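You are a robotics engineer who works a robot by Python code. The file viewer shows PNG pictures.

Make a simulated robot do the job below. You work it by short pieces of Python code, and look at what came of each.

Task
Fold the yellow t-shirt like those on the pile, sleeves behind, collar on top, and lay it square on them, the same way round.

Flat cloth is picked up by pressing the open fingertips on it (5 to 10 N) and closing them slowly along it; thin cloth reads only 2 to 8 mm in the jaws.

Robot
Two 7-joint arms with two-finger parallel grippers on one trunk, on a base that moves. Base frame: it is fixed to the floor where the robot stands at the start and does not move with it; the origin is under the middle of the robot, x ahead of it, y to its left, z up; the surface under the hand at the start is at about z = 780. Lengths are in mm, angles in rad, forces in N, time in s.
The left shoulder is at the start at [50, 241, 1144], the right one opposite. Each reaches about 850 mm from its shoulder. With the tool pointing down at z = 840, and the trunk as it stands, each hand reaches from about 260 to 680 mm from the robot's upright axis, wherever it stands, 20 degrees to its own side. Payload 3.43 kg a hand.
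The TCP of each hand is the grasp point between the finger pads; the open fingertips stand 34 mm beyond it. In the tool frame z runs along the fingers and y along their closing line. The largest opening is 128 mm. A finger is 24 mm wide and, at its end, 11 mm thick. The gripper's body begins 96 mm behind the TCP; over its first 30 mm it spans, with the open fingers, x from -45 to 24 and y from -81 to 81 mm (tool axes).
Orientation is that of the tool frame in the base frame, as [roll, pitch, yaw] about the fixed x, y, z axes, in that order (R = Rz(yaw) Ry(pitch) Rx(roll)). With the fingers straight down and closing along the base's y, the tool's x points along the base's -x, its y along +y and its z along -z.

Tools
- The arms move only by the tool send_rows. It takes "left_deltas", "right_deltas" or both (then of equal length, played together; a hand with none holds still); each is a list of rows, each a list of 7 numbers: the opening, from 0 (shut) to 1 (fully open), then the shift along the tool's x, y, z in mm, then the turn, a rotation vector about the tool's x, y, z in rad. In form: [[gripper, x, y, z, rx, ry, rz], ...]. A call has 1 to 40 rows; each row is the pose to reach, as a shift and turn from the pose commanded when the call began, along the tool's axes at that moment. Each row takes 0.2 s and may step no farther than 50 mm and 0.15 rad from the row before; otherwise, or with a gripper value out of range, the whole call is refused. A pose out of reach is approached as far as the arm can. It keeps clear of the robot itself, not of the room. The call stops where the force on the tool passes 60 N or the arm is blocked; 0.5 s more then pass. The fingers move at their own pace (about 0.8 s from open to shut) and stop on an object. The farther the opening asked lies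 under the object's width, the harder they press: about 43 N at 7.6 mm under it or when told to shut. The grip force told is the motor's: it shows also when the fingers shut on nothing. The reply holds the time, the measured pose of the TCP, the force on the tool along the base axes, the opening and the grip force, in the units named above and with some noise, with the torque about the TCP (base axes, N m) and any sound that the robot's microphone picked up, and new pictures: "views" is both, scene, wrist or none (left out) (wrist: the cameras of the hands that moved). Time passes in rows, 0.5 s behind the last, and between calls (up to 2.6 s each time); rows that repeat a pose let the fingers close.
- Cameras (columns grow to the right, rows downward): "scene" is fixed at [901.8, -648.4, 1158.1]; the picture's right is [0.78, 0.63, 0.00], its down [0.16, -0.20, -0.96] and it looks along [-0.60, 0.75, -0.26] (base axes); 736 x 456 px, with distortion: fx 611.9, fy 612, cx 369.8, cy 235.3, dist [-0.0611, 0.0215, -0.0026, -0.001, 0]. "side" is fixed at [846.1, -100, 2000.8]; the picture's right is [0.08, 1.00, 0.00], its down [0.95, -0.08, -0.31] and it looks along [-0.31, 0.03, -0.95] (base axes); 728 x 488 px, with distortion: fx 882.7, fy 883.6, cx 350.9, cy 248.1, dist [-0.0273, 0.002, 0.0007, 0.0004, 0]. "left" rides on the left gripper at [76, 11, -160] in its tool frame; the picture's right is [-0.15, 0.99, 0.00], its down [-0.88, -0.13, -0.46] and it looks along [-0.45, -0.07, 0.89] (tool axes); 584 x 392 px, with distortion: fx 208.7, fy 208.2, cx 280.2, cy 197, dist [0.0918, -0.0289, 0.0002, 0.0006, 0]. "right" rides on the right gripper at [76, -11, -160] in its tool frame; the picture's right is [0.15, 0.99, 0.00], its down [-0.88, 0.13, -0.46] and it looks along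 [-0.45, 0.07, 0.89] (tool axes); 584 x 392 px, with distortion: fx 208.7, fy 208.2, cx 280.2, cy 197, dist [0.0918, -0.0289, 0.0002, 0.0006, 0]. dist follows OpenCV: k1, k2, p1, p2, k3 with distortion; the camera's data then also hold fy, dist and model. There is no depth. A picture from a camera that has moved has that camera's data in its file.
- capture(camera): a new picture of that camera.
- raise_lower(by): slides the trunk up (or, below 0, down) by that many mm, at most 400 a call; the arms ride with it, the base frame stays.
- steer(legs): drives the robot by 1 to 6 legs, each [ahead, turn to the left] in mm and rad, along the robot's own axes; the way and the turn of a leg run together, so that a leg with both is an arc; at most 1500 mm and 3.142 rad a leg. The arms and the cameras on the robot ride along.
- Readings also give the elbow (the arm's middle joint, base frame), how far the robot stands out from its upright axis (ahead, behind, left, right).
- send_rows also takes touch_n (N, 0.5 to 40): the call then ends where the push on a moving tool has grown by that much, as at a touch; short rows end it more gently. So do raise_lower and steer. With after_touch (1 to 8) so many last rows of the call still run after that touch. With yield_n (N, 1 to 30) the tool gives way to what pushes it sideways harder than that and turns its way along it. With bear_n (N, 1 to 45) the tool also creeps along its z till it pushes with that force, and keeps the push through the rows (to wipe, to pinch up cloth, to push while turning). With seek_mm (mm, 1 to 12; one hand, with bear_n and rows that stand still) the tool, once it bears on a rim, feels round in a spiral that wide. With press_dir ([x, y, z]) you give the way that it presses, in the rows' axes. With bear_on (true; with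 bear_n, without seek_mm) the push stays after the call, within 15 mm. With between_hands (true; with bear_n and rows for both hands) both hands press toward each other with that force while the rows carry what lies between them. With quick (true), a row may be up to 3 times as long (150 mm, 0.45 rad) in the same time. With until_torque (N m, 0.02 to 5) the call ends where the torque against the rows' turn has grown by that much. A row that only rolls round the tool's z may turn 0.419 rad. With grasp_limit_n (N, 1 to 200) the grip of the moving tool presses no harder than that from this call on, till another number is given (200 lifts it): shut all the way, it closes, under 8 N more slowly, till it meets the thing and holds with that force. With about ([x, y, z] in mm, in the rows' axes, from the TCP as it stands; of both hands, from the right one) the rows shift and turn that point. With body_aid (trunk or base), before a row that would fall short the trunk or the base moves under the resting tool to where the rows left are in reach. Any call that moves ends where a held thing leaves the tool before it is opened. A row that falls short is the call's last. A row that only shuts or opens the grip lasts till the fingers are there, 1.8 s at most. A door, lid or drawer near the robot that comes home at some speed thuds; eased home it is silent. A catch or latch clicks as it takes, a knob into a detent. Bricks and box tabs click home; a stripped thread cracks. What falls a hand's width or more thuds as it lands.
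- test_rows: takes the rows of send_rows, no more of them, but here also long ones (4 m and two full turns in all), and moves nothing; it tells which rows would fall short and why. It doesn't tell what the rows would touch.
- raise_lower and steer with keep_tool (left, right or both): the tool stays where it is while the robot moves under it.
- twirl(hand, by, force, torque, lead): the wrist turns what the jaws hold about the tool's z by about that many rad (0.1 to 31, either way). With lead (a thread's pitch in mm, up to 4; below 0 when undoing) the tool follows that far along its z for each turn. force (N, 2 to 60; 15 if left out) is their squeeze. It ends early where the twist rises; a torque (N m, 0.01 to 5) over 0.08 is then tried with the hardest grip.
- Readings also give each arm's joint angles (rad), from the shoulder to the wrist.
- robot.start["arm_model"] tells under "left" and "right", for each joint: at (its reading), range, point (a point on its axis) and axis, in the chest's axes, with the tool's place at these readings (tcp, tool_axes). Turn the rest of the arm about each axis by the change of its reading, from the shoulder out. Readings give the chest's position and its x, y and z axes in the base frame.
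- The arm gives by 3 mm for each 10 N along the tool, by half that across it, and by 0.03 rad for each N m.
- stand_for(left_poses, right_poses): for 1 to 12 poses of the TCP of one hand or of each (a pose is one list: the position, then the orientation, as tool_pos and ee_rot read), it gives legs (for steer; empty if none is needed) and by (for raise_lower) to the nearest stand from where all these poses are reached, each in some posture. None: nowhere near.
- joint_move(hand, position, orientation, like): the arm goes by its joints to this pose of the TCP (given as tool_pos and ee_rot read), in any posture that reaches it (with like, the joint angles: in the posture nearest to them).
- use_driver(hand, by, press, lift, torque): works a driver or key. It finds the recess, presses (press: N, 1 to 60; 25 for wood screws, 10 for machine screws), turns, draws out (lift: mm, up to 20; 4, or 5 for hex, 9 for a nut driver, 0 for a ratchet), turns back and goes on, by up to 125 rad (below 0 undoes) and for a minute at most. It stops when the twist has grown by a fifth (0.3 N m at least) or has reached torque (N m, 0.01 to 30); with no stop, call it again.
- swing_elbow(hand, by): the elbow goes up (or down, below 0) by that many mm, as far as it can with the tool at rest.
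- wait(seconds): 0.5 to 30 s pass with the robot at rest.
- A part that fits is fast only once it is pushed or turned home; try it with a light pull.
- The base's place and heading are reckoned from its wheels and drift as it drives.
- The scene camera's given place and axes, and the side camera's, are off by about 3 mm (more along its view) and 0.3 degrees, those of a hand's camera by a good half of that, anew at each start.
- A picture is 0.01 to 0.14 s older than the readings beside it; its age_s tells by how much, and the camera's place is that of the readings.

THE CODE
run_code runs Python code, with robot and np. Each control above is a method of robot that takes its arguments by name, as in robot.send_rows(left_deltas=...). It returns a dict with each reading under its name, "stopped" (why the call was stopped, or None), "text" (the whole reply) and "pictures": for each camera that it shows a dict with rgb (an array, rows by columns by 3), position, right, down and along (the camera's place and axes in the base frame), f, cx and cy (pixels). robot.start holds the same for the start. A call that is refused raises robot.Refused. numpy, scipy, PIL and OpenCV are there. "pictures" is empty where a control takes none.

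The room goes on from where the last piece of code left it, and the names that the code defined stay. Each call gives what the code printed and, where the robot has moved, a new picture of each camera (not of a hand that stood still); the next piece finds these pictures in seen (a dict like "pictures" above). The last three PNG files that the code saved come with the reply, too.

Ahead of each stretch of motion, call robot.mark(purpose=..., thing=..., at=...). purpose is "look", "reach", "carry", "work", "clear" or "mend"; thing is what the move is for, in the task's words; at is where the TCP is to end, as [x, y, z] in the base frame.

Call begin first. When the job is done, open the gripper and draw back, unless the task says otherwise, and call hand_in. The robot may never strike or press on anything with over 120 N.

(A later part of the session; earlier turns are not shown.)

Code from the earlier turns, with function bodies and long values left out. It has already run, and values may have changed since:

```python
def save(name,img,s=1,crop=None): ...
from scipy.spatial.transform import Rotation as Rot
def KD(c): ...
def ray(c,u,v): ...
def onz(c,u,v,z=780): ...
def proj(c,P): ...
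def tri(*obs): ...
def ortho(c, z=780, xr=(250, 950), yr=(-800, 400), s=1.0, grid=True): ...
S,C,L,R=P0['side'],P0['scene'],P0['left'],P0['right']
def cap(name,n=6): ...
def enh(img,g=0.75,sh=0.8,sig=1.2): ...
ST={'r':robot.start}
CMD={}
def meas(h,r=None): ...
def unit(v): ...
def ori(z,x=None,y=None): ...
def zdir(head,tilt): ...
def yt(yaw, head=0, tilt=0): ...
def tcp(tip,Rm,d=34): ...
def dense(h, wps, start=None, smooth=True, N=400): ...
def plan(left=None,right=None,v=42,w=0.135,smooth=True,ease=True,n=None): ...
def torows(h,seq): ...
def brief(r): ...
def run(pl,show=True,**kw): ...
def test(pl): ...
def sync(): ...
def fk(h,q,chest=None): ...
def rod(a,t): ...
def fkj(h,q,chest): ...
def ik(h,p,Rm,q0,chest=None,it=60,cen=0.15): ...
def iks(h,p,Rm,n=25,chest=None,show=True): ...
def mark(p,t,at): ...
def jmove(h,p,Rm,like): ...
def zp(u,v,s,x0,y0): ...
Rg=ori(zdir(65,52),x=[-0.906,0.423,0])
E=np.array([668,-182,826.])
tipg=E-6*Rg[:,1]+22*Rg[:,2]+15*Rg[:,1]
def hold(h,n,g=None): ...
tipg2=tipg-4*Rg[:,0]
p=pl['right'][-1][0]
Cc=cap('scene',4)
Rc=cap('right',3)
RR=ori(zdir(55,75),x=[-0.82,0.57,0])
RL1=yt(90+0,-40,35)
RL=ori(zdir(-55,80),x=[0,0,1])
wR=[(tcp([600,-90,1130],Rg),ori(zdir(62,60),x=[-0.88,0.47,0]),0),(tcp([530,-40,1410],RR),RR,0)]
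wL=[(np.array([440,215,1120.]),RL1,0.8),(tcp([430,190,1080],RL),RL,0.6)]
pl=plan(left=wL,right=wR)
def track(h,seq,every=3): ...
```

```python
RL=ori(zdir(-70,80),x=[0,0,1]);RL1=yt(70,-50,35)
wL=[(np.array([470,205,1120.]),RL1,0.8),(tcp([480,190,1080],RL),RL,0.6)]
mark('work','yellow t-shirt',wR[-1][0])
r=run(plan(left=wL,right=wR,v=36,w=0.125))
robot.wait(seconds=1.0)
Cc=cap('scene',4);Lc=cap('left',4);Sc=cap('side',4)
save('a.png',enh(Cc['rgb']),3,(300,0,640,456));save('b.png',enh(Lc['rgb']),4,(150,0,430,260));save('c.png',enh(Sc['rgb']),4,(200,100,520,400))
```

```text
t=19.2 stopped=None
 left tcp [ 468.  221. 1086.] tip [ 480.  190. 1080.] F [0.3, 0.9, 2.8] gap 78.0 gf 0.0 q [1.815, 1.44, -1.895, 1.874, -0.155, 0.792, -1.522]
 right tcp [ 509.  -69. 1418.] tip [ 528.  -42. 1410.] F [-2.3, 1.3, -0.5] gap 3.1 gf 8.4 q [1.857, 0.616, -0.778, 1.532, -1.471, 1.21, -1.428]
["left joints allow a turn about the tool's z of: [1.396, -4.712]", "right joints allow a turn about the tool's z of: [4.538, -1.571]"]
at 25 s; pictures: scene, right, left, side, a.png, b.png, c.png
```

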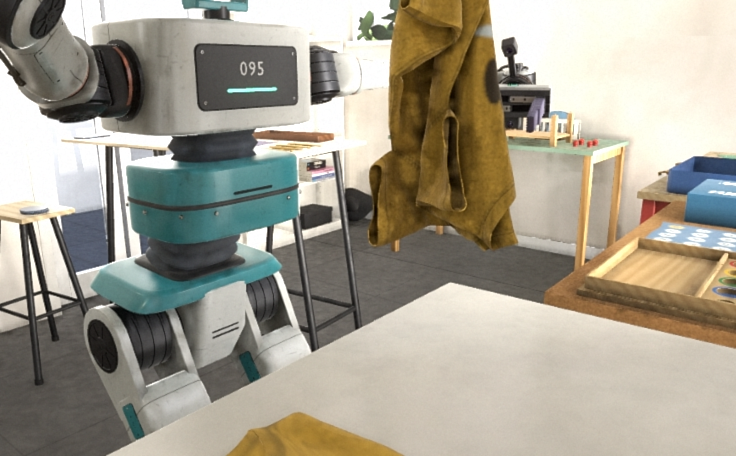

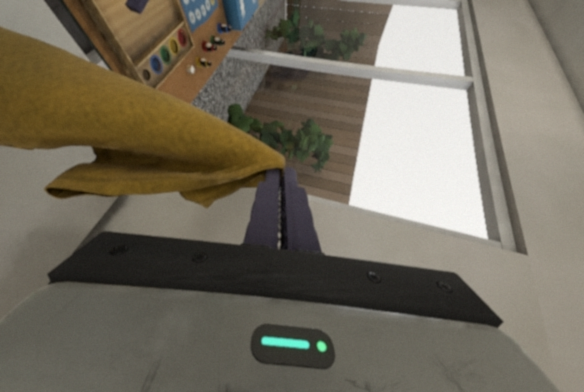

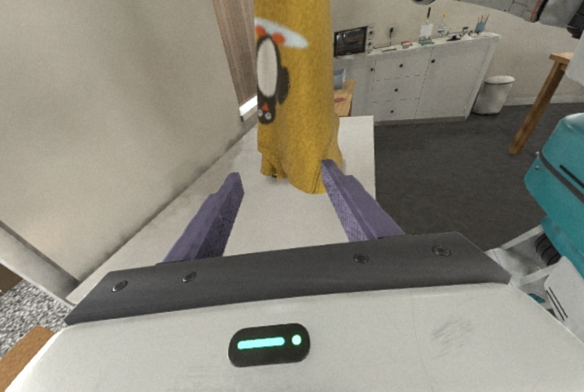

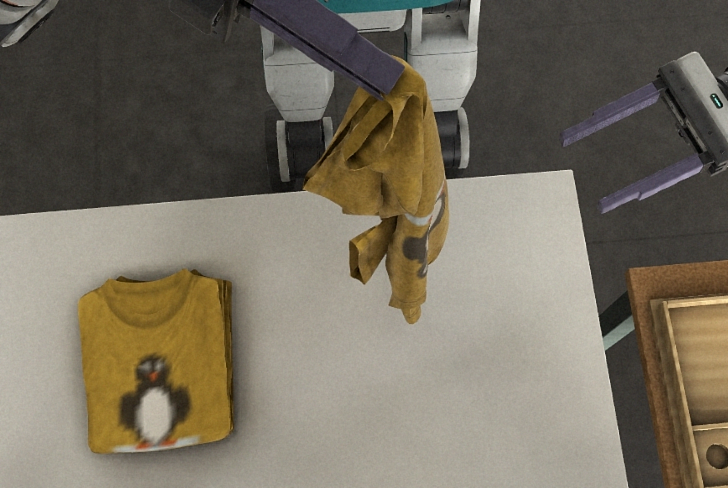

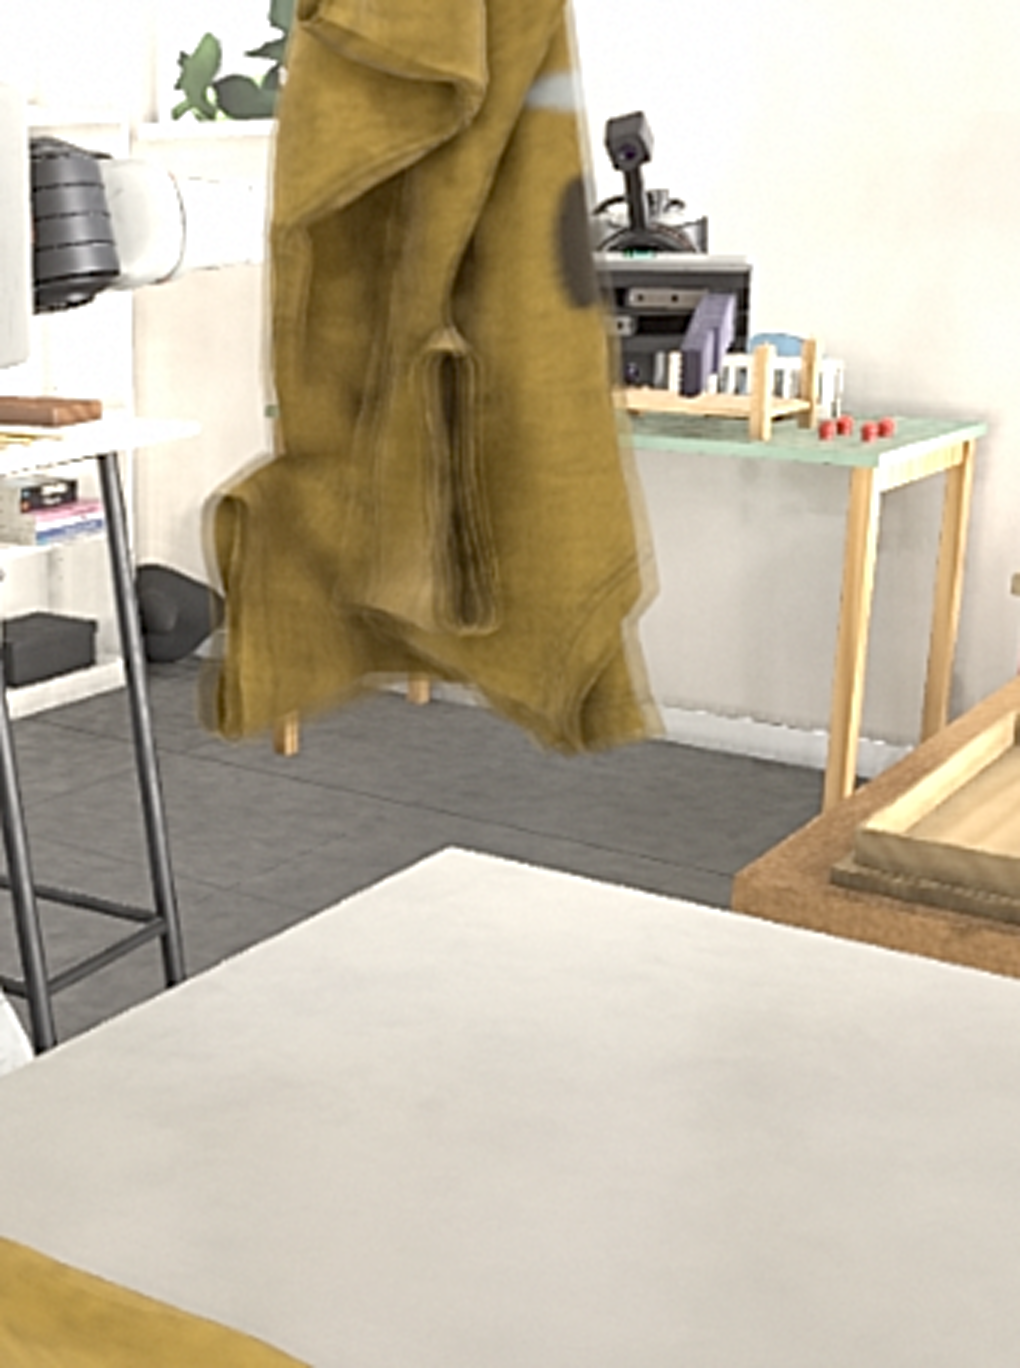

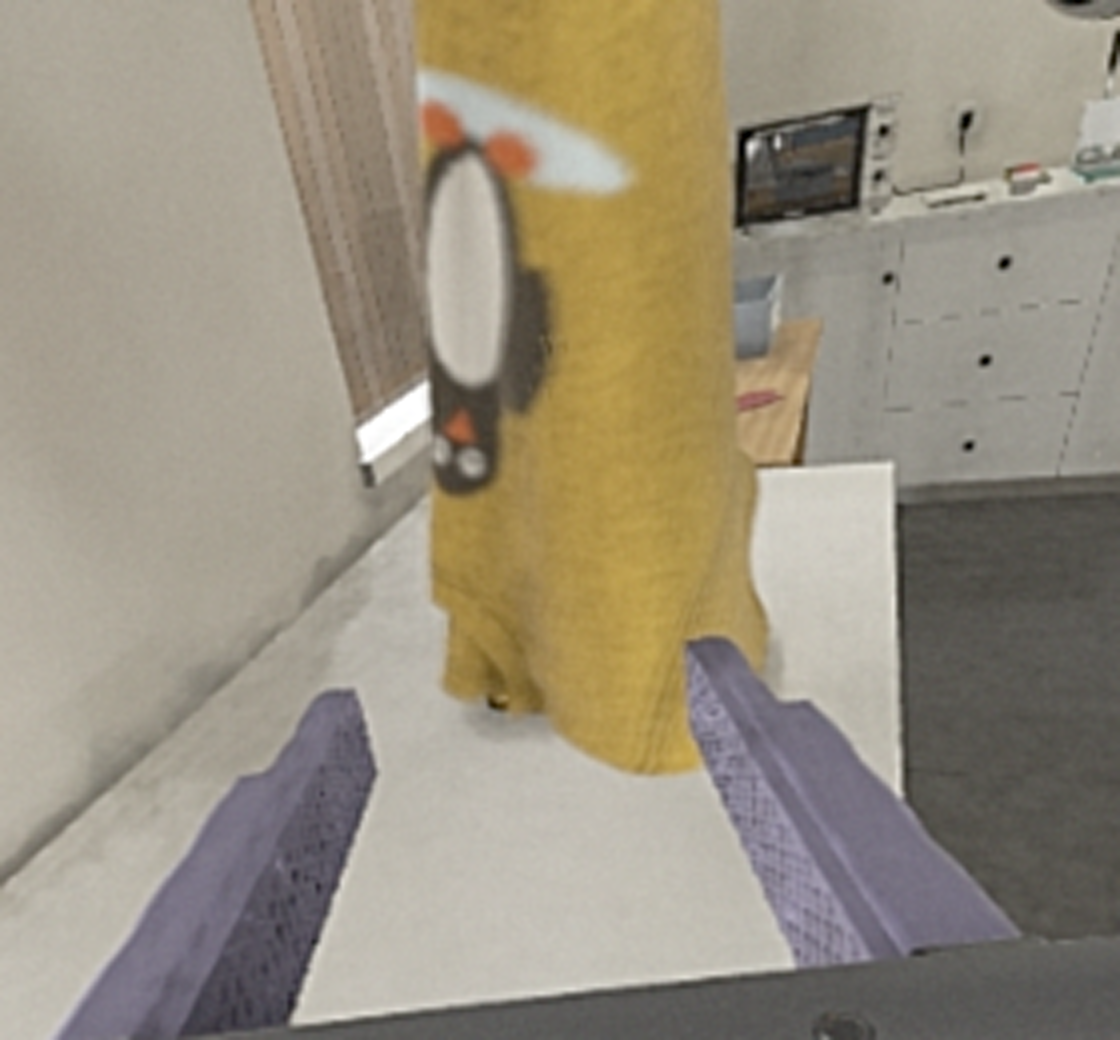

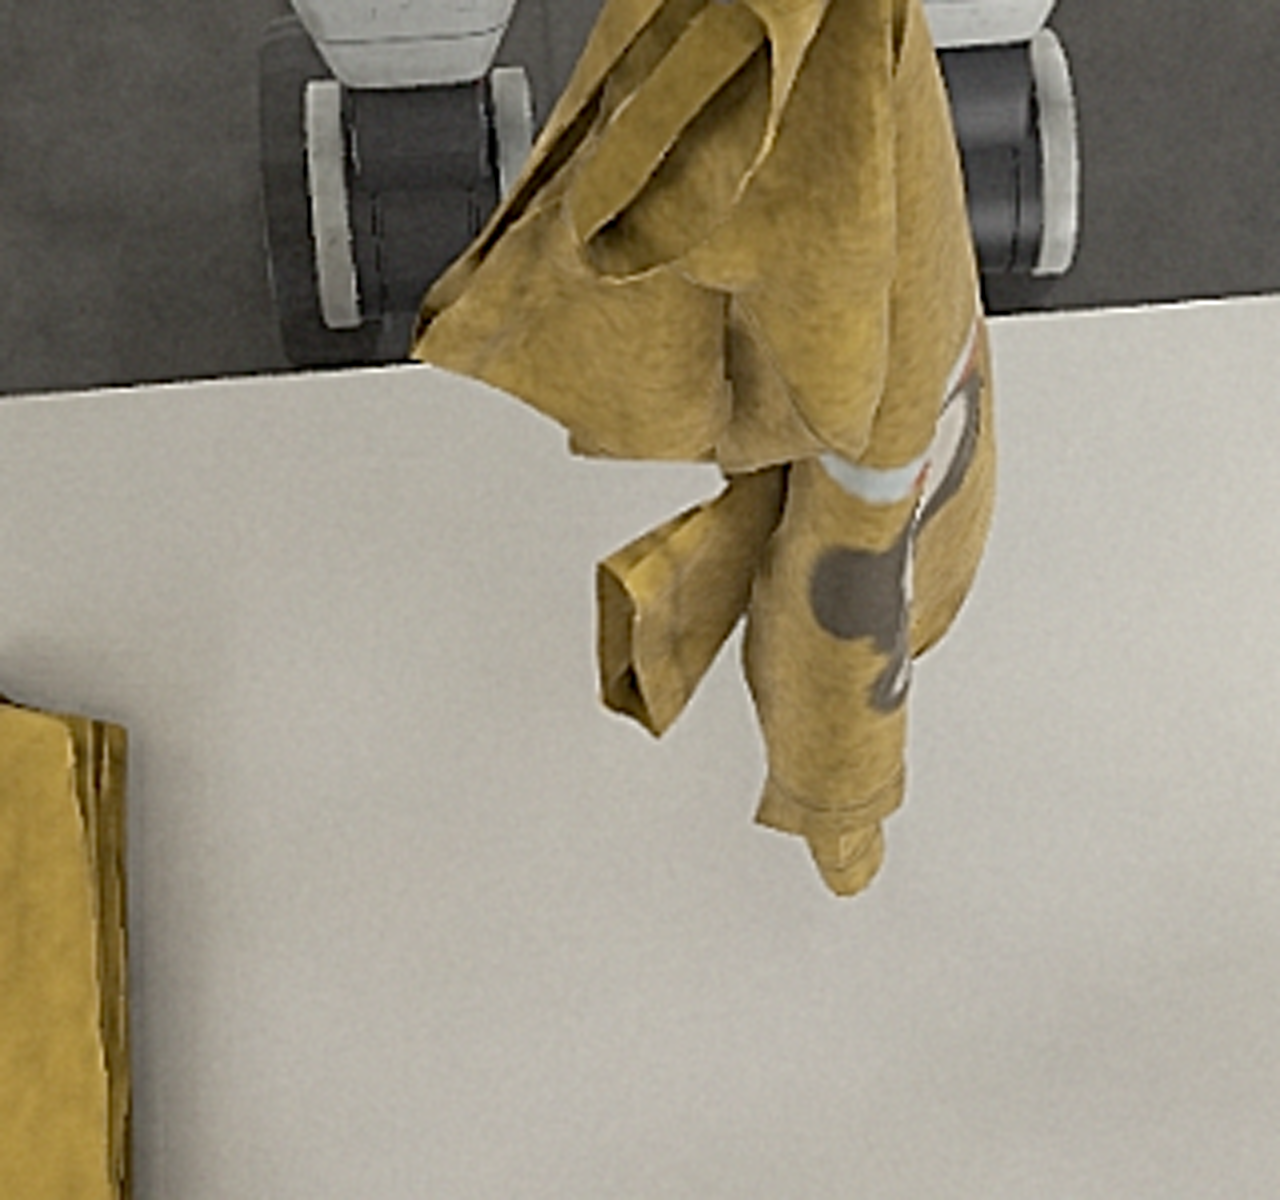

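```python
Cc=cap('scene',4);Lc=cap('left',4);Sc=cap('side',4);Rc=cap('right',4)
save('a.png',enh(Cc['rgb']),5,(350,0,540,260));save('b.png',enh(Rc['rgb']),4,(0,20,330,240));save('c.png',enh(Sc['rgb']),5,(280,40,470,330))
```

```text
at 25 s; pictures: a.png, b.png, c.png
```

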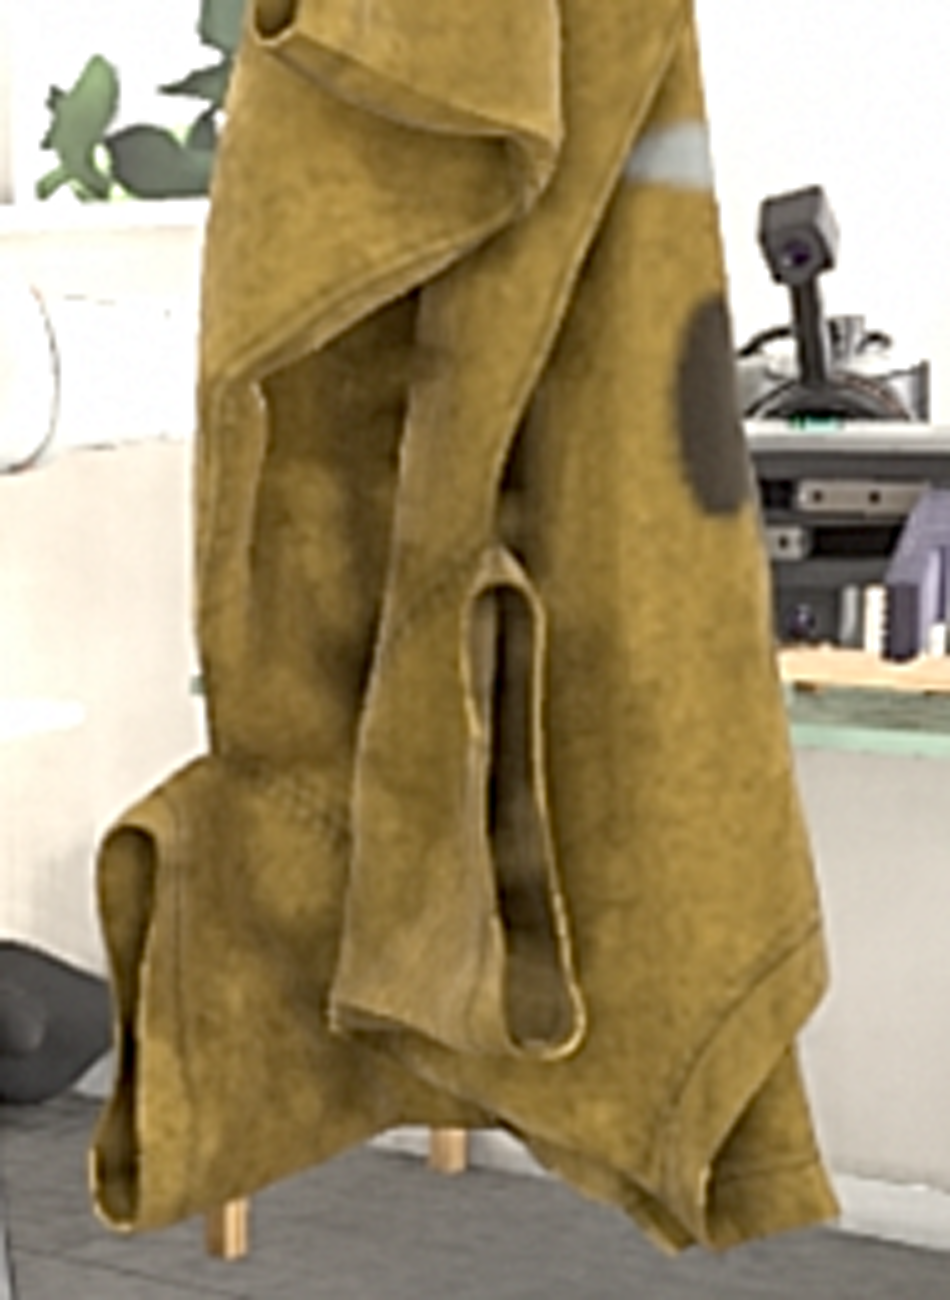

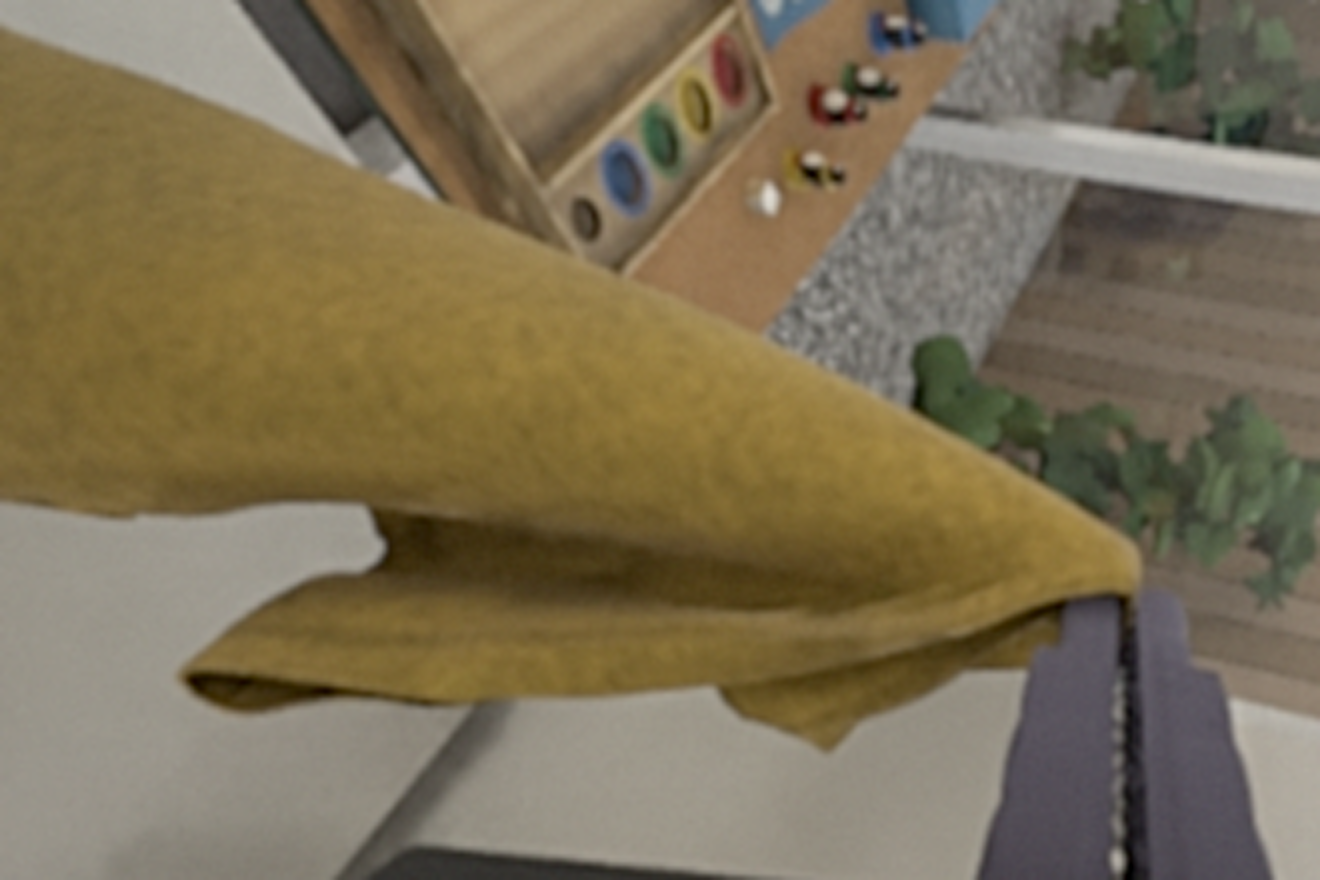

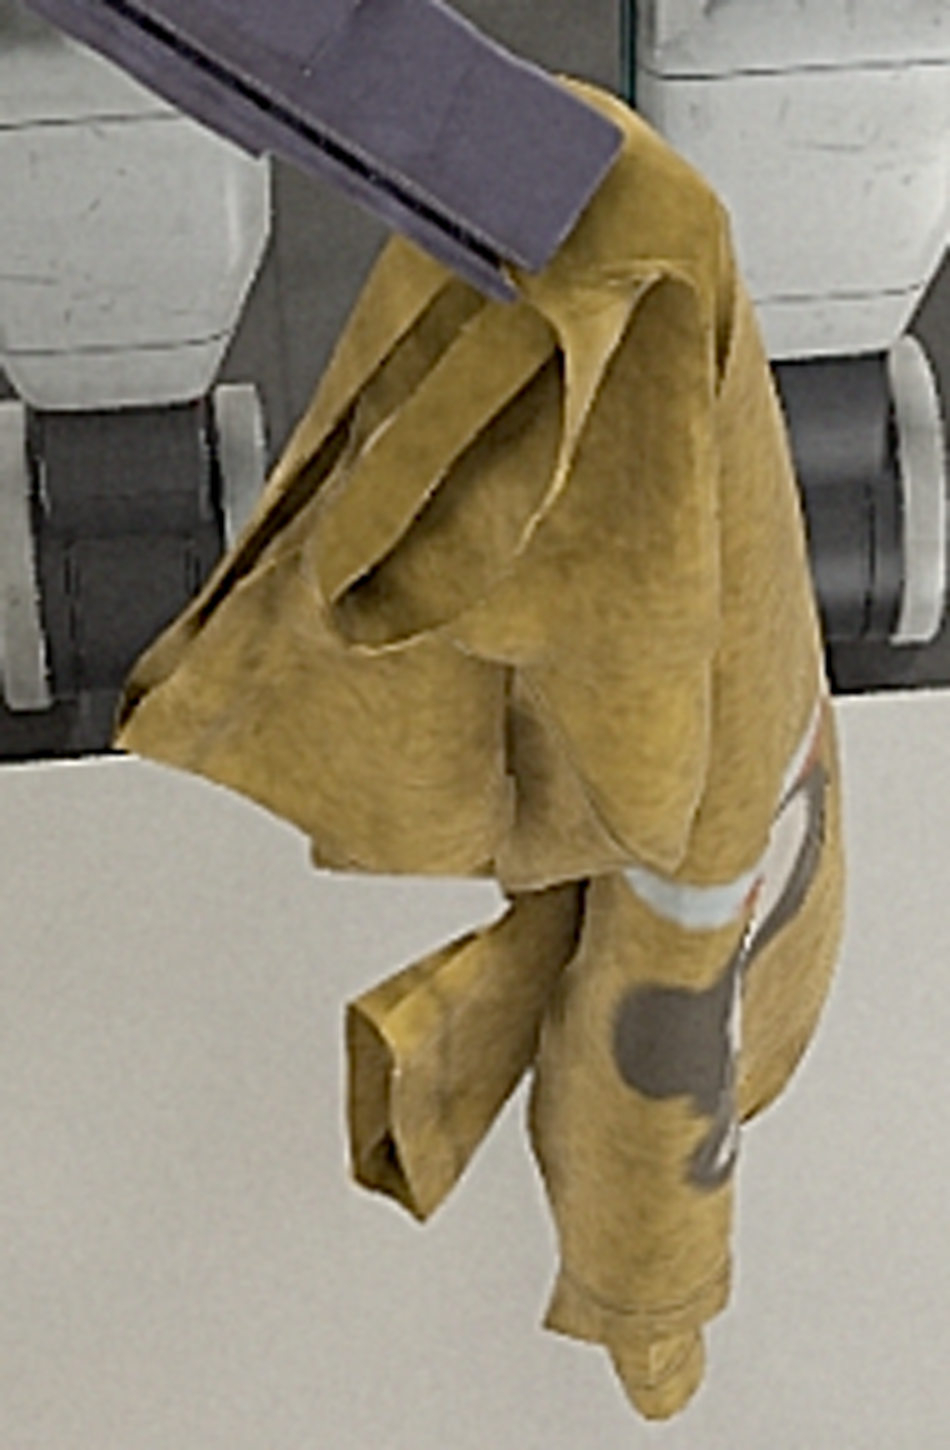

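```python
zs=lambda u,v:zp(u,v,5,280,40);zc=lambda u,v:zp(u,v,5,350,0);zr=lambda u,v:zp(u,v,4,0,20)
print('pleat',tri((Sc,*zs(118,745)),(Cc,*zc(265,45)),(Rc,*zr(182,678))))
print('cornerA?',tri((Sc,*zs(335,625)),(Rc,*zr(830,748))))
print('cuff2 top',tri((Sc,*zs(365,1010)),(Cc,*zc(500,585))))
print('cuff2 bot',tri((Sc,*zs(400,1210)),(Cc,*zc(545,1055))))
print('collar back',tri((Sc,*zs(660,1415)),(Cc,*zc(835,1215))))
def roll(Rm,deg): return Rm@Rot.from_euler('z',deg,degrees=True).as_matrix()
def side_ori(head,tilt,rolldeg=0):
    # rolldeg 0: camera on the tool's left (seen from behind), 90: on top, 180: on its right
    h=np.radians(head);return roll(ori(zdir(head,tilt),x=[-np.sin(h),np.cos(h),0]),rolldeg)
R1=side_ori(35,55,90);R2=side_ori(15,50,180)
wR=[(tcp([535,-35,1340],R1),R1,0),(tcp([540,-30,1290],R2),R2,0)]
pl=plan(right=wR);track('right',pl['right']);test(pl)
```

```text
pleat (array([ 522. , -119.6, 1215.4]), [3.4, 3.0, 2.5])
cornerA? (array([ 557.8,  -80.4, 1338.4]), [0.2, 0.2])
cuff2 top (array([ 548.5,  -73.4, 1109.1]), [1.4, 1.4])
cuff2 bot (array([ 562.1,  -67. , 1005.5]), [0.3, 0.3])
collar back (array([606.4,  -7.3, 963. ]), [0.0, 0.0])
  right 0 [ 1.87  0.62 -0.81  1.54 -1.48  1.2  -1.34] 0.0 elb [ 295. -409. 1236.] wr [ 377. -250. 1478.]
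  right 3 [ 1.94  0.65 -0.92  1.63 -1.57  1.18 -0.82] 0.0 elb [ 285. -417. 1248.] wr [ 357. -228. 1471.]
  right 6 [ 2.02  0.64 -1.02  1.66 -1.62  1.23 -0.34] 0.0 elb [ 279. -413. 1266.] wr [ 345. -204. 1472.]
  right 9 [ 2.09  0.6  -1.11  1.62 -1.61  1.3   0.08] 0.0 elb [ 276. -402. 1286.] wr [ 343. -182. 1480.]
  right 12 [ 2.16  0.55 -1.18  1.55 -1.54  1.38  0.44] 0.0 elb [ 274. -388. 1303.] wr [ 350. -166. 1491.]
  right 15 [ 2.19  0.55 -1.25  1.58 -1.56  1.37  0.88] 0.0 elb [ 269. -386. 1311.] wr [ 346. -151. 1483.]
  right 18 [ 2.23  0.53 -1.31  1.63 -1.61  1.37  1.36] 0.0 elb [ 266. -382. 1318.] wr [ 337. -134. 1471.]
  right 21 [ 2.25  0.5  -1.36  1.64 -1.64  1.4   1.81] 0.0 elb [ 266. -373. 1326.] wr [ 334. -114. 1464.]
  right 24 [ 2.28  0.45 -1.39  1.62 -1.64  1.45  2.22] 0.0 elb [ 266. -359. 1334.] wr [ 335.  -96. 1462.]
  right 27 [ 2.29  0.41 -1.43  1.58 -1.61  1.48  2.55] 0.0 elb [ 267. -348. 1341.] wr [ 340.  -84. 1464.]
28 rows: right hand would fall short: row 25, 26, 27, 28 (row 25: joint 7 at its end (1 is at the shoulder); short by 2.0 mm and 1.466 rad; another posture of the arm reaches the last pose; with body_aid the robot looks for a place from which the rows are in reach)
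at 25 s; pictures: scene, side
```

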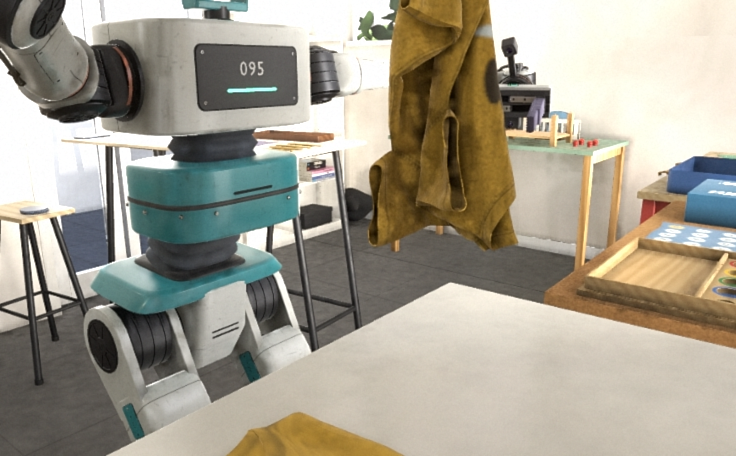

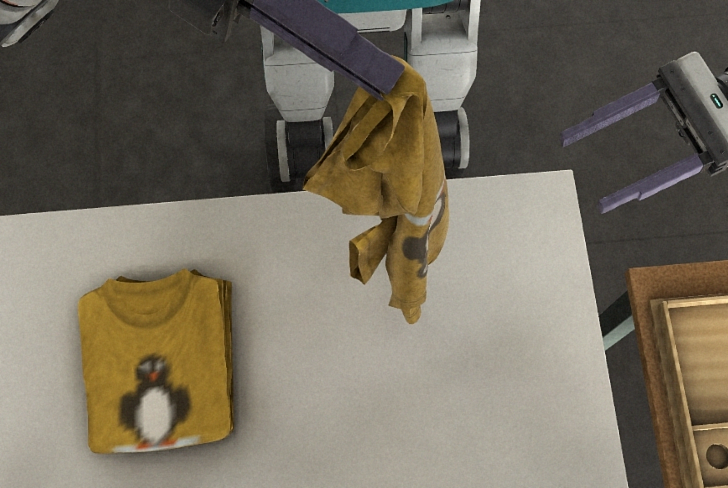

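```python
def run(pl,show=True,**kw):
    n=len(next(iter(pl.values())));i=0
    while i<n:
        j=min(n,i+40)
        for h,s in pl.items():
            for k in range(i+1,j):
                if Rot.from_matrix(CMD[h][1].T@s[k][1]).magnitude()>2.9: j=min(j,k);break
        args={h+'_deltas':torows(h,s[i:j]) for h,s in pl.items()}
        r=robot.send_rows(**args,**kw);ST['r']=r
        for h,s in pl.items():
            p,Rm,g=s[j-1];pm,Rmm=meas(h,r)
            e=np.linalg.norm(pm-p);a=Rot.from_matrix(Rm.T@Rmm).magnitude()
            if r['stopped'] or e>4 or a>0.03 or 'bear_n' in kw:
                CMD[h]=[pm,Rmm,g]
                if e>4 or a>0.03: print('  off',h,(pm-p).round(1),round(a,3))
            else: CMD[h]=[p,Rm,g]
        if r['stopped']: break
        i=j
    if show: print(brief(r))
    extra=[l for l in r['text'].split('\n') if not any(l.startswith(k) for k in('left_','right_','clock','trunk travel','robot x','stands out','chest','left joints','right joints'))]
    if extra: print(extra)
    return r
R1=side_ori(42,65,85);R2=side_ori(30,58,165)
print(Rot.from_matrix(CMD['right'][1].T@R2).magnitude())
wR=[(tcp([535,-35,1350],R1),R1,0),(tcp([540,-30,1290],R2),R2,0)]
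mark('work','yellow t-shirt',wR[-1][0])
r=run(plan(right=wR,w=0.14))
robot.wait(seconds=1.5)
Cc=cap('scene',2);Lc=cap('left',3);Sc=cap('side',3)
save('a.png',enh(Cc['rgb']),4,(330,0,600,350));save('b.png',enh(Lc['rgb']),4,(150,0,430,260));save('c.png',enh(Sc['rgb']),5,(280,60,520,330))
```

```text
3.0614973133815315
t=31.3 stopped=None
 left tcp [ 468.  221. 1086.] tip [ 480.  190. 1080.] F [1.7, 1.4, 2.2] gap 78.0 gf 0.2 q [1.817, 1.44, -1.895, 1.874, -0.157, 0.792, -1.518]
 right tcp [ 513.  -46. 1308.] tip [ 538.  -31. 1290.] F [-1.5, 0.5, 1.2] gap 2.9 gf 8.2 q [1.904, 0.517, -0.979, 1.763, -1.836, 1.51, 2.046]
at 33 s; pictures: scene, right, side, a.png, b.png, c.png
```

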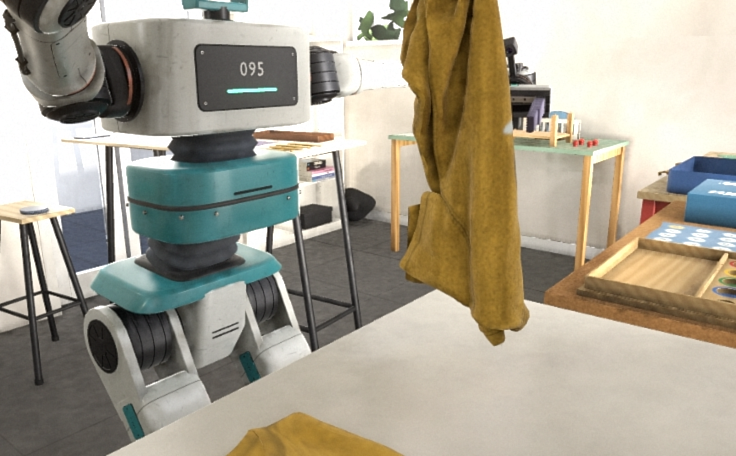

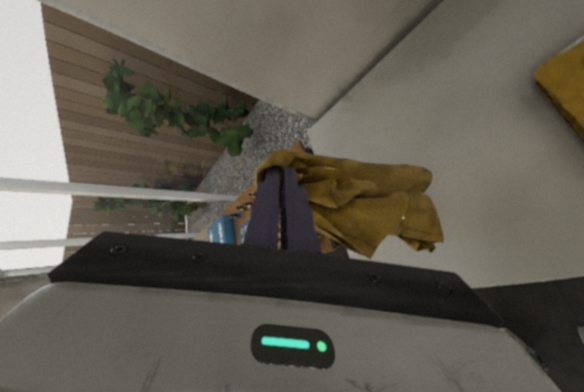

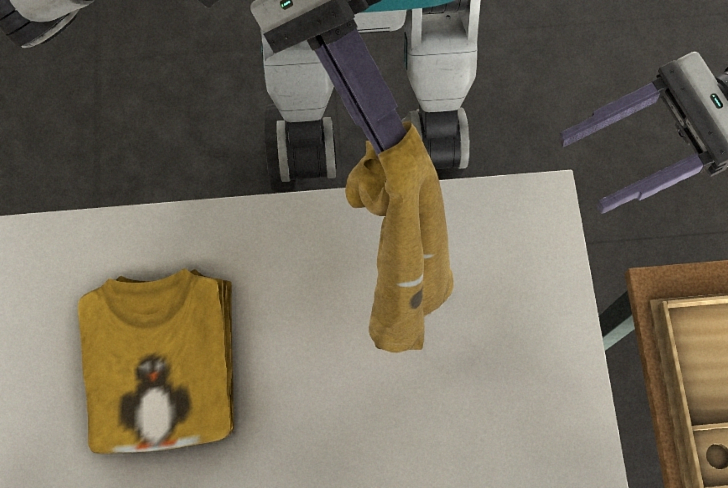

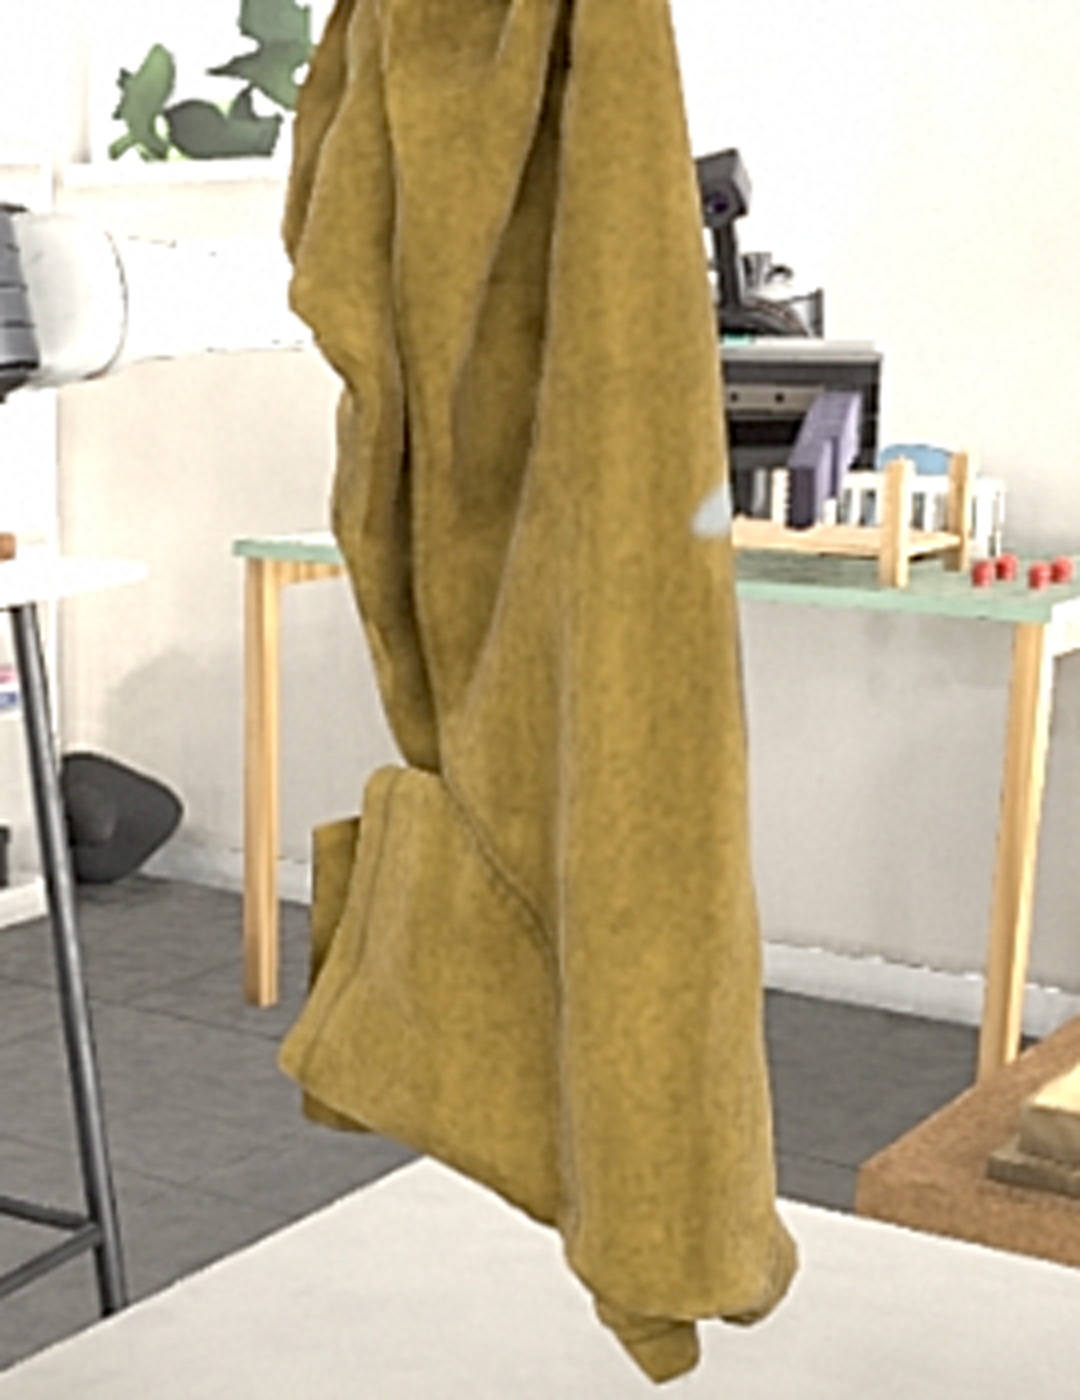

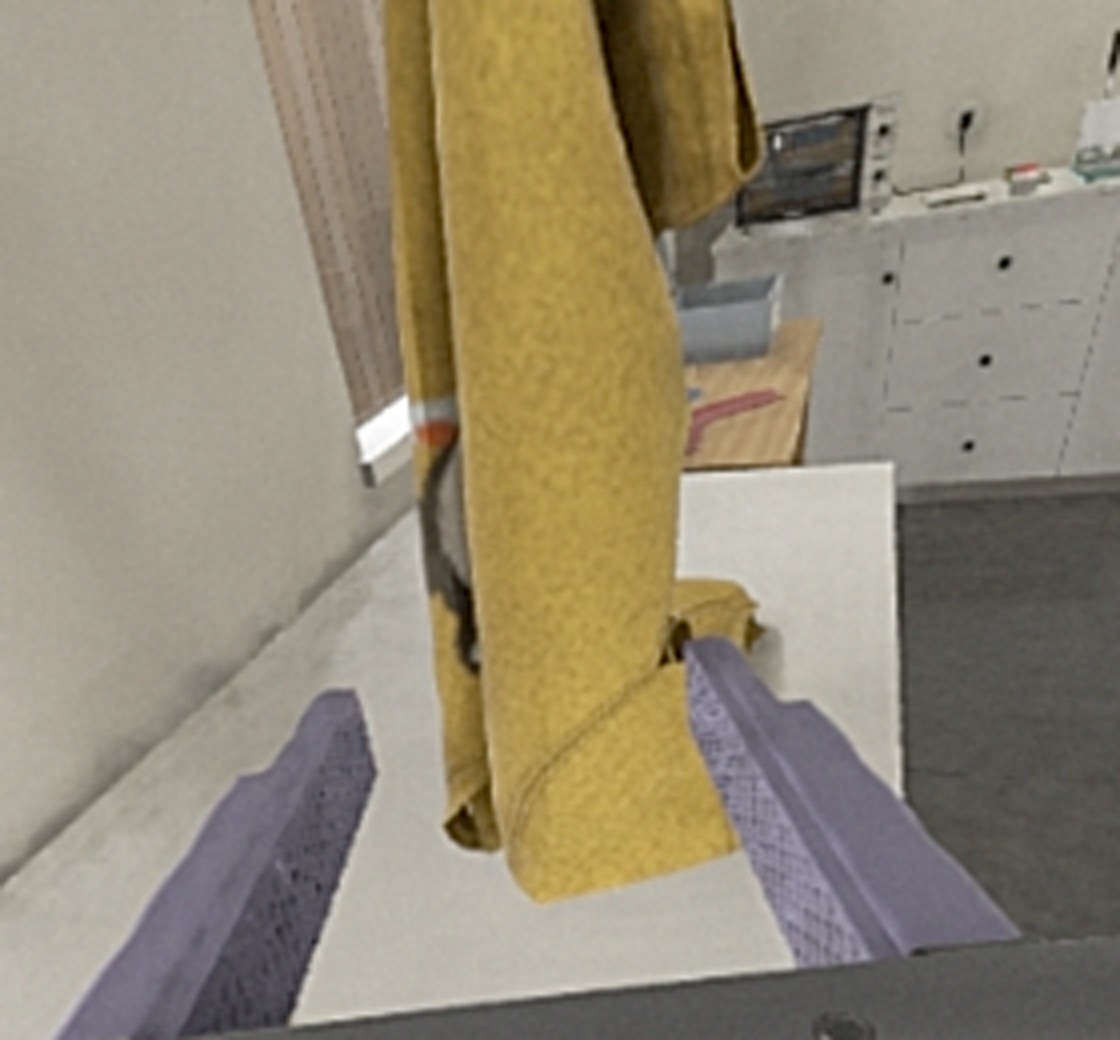

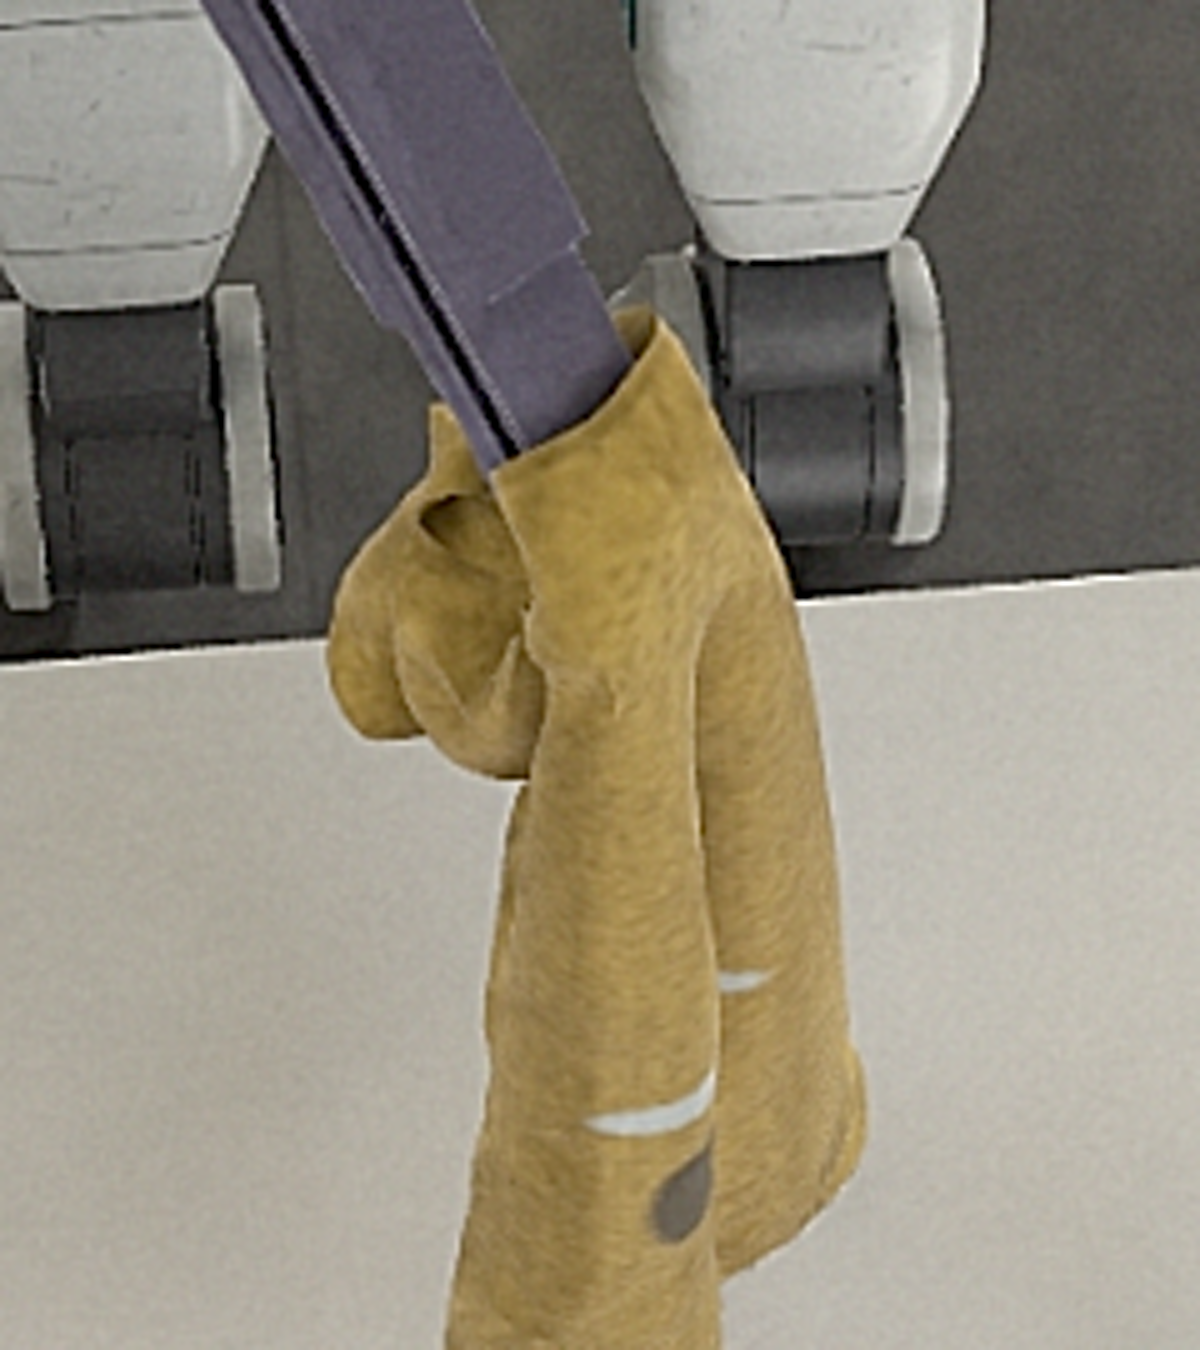

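```python
Cc=cap('scene',5);Lc=cap('left',5);Sc=cap('side',5);Rc=cap('right',5)
save('a.png',enh(Cc['rgb']),7,(385,170,545,360));save('b.png',enh(Rc['rgb'],0.6),6,(240,130,460,270));save('c.png',enh(Lc['rgb']),7,(240,110,380,240))
```

```text
at 33 s; pictures: a.png, b.png, c.png
```

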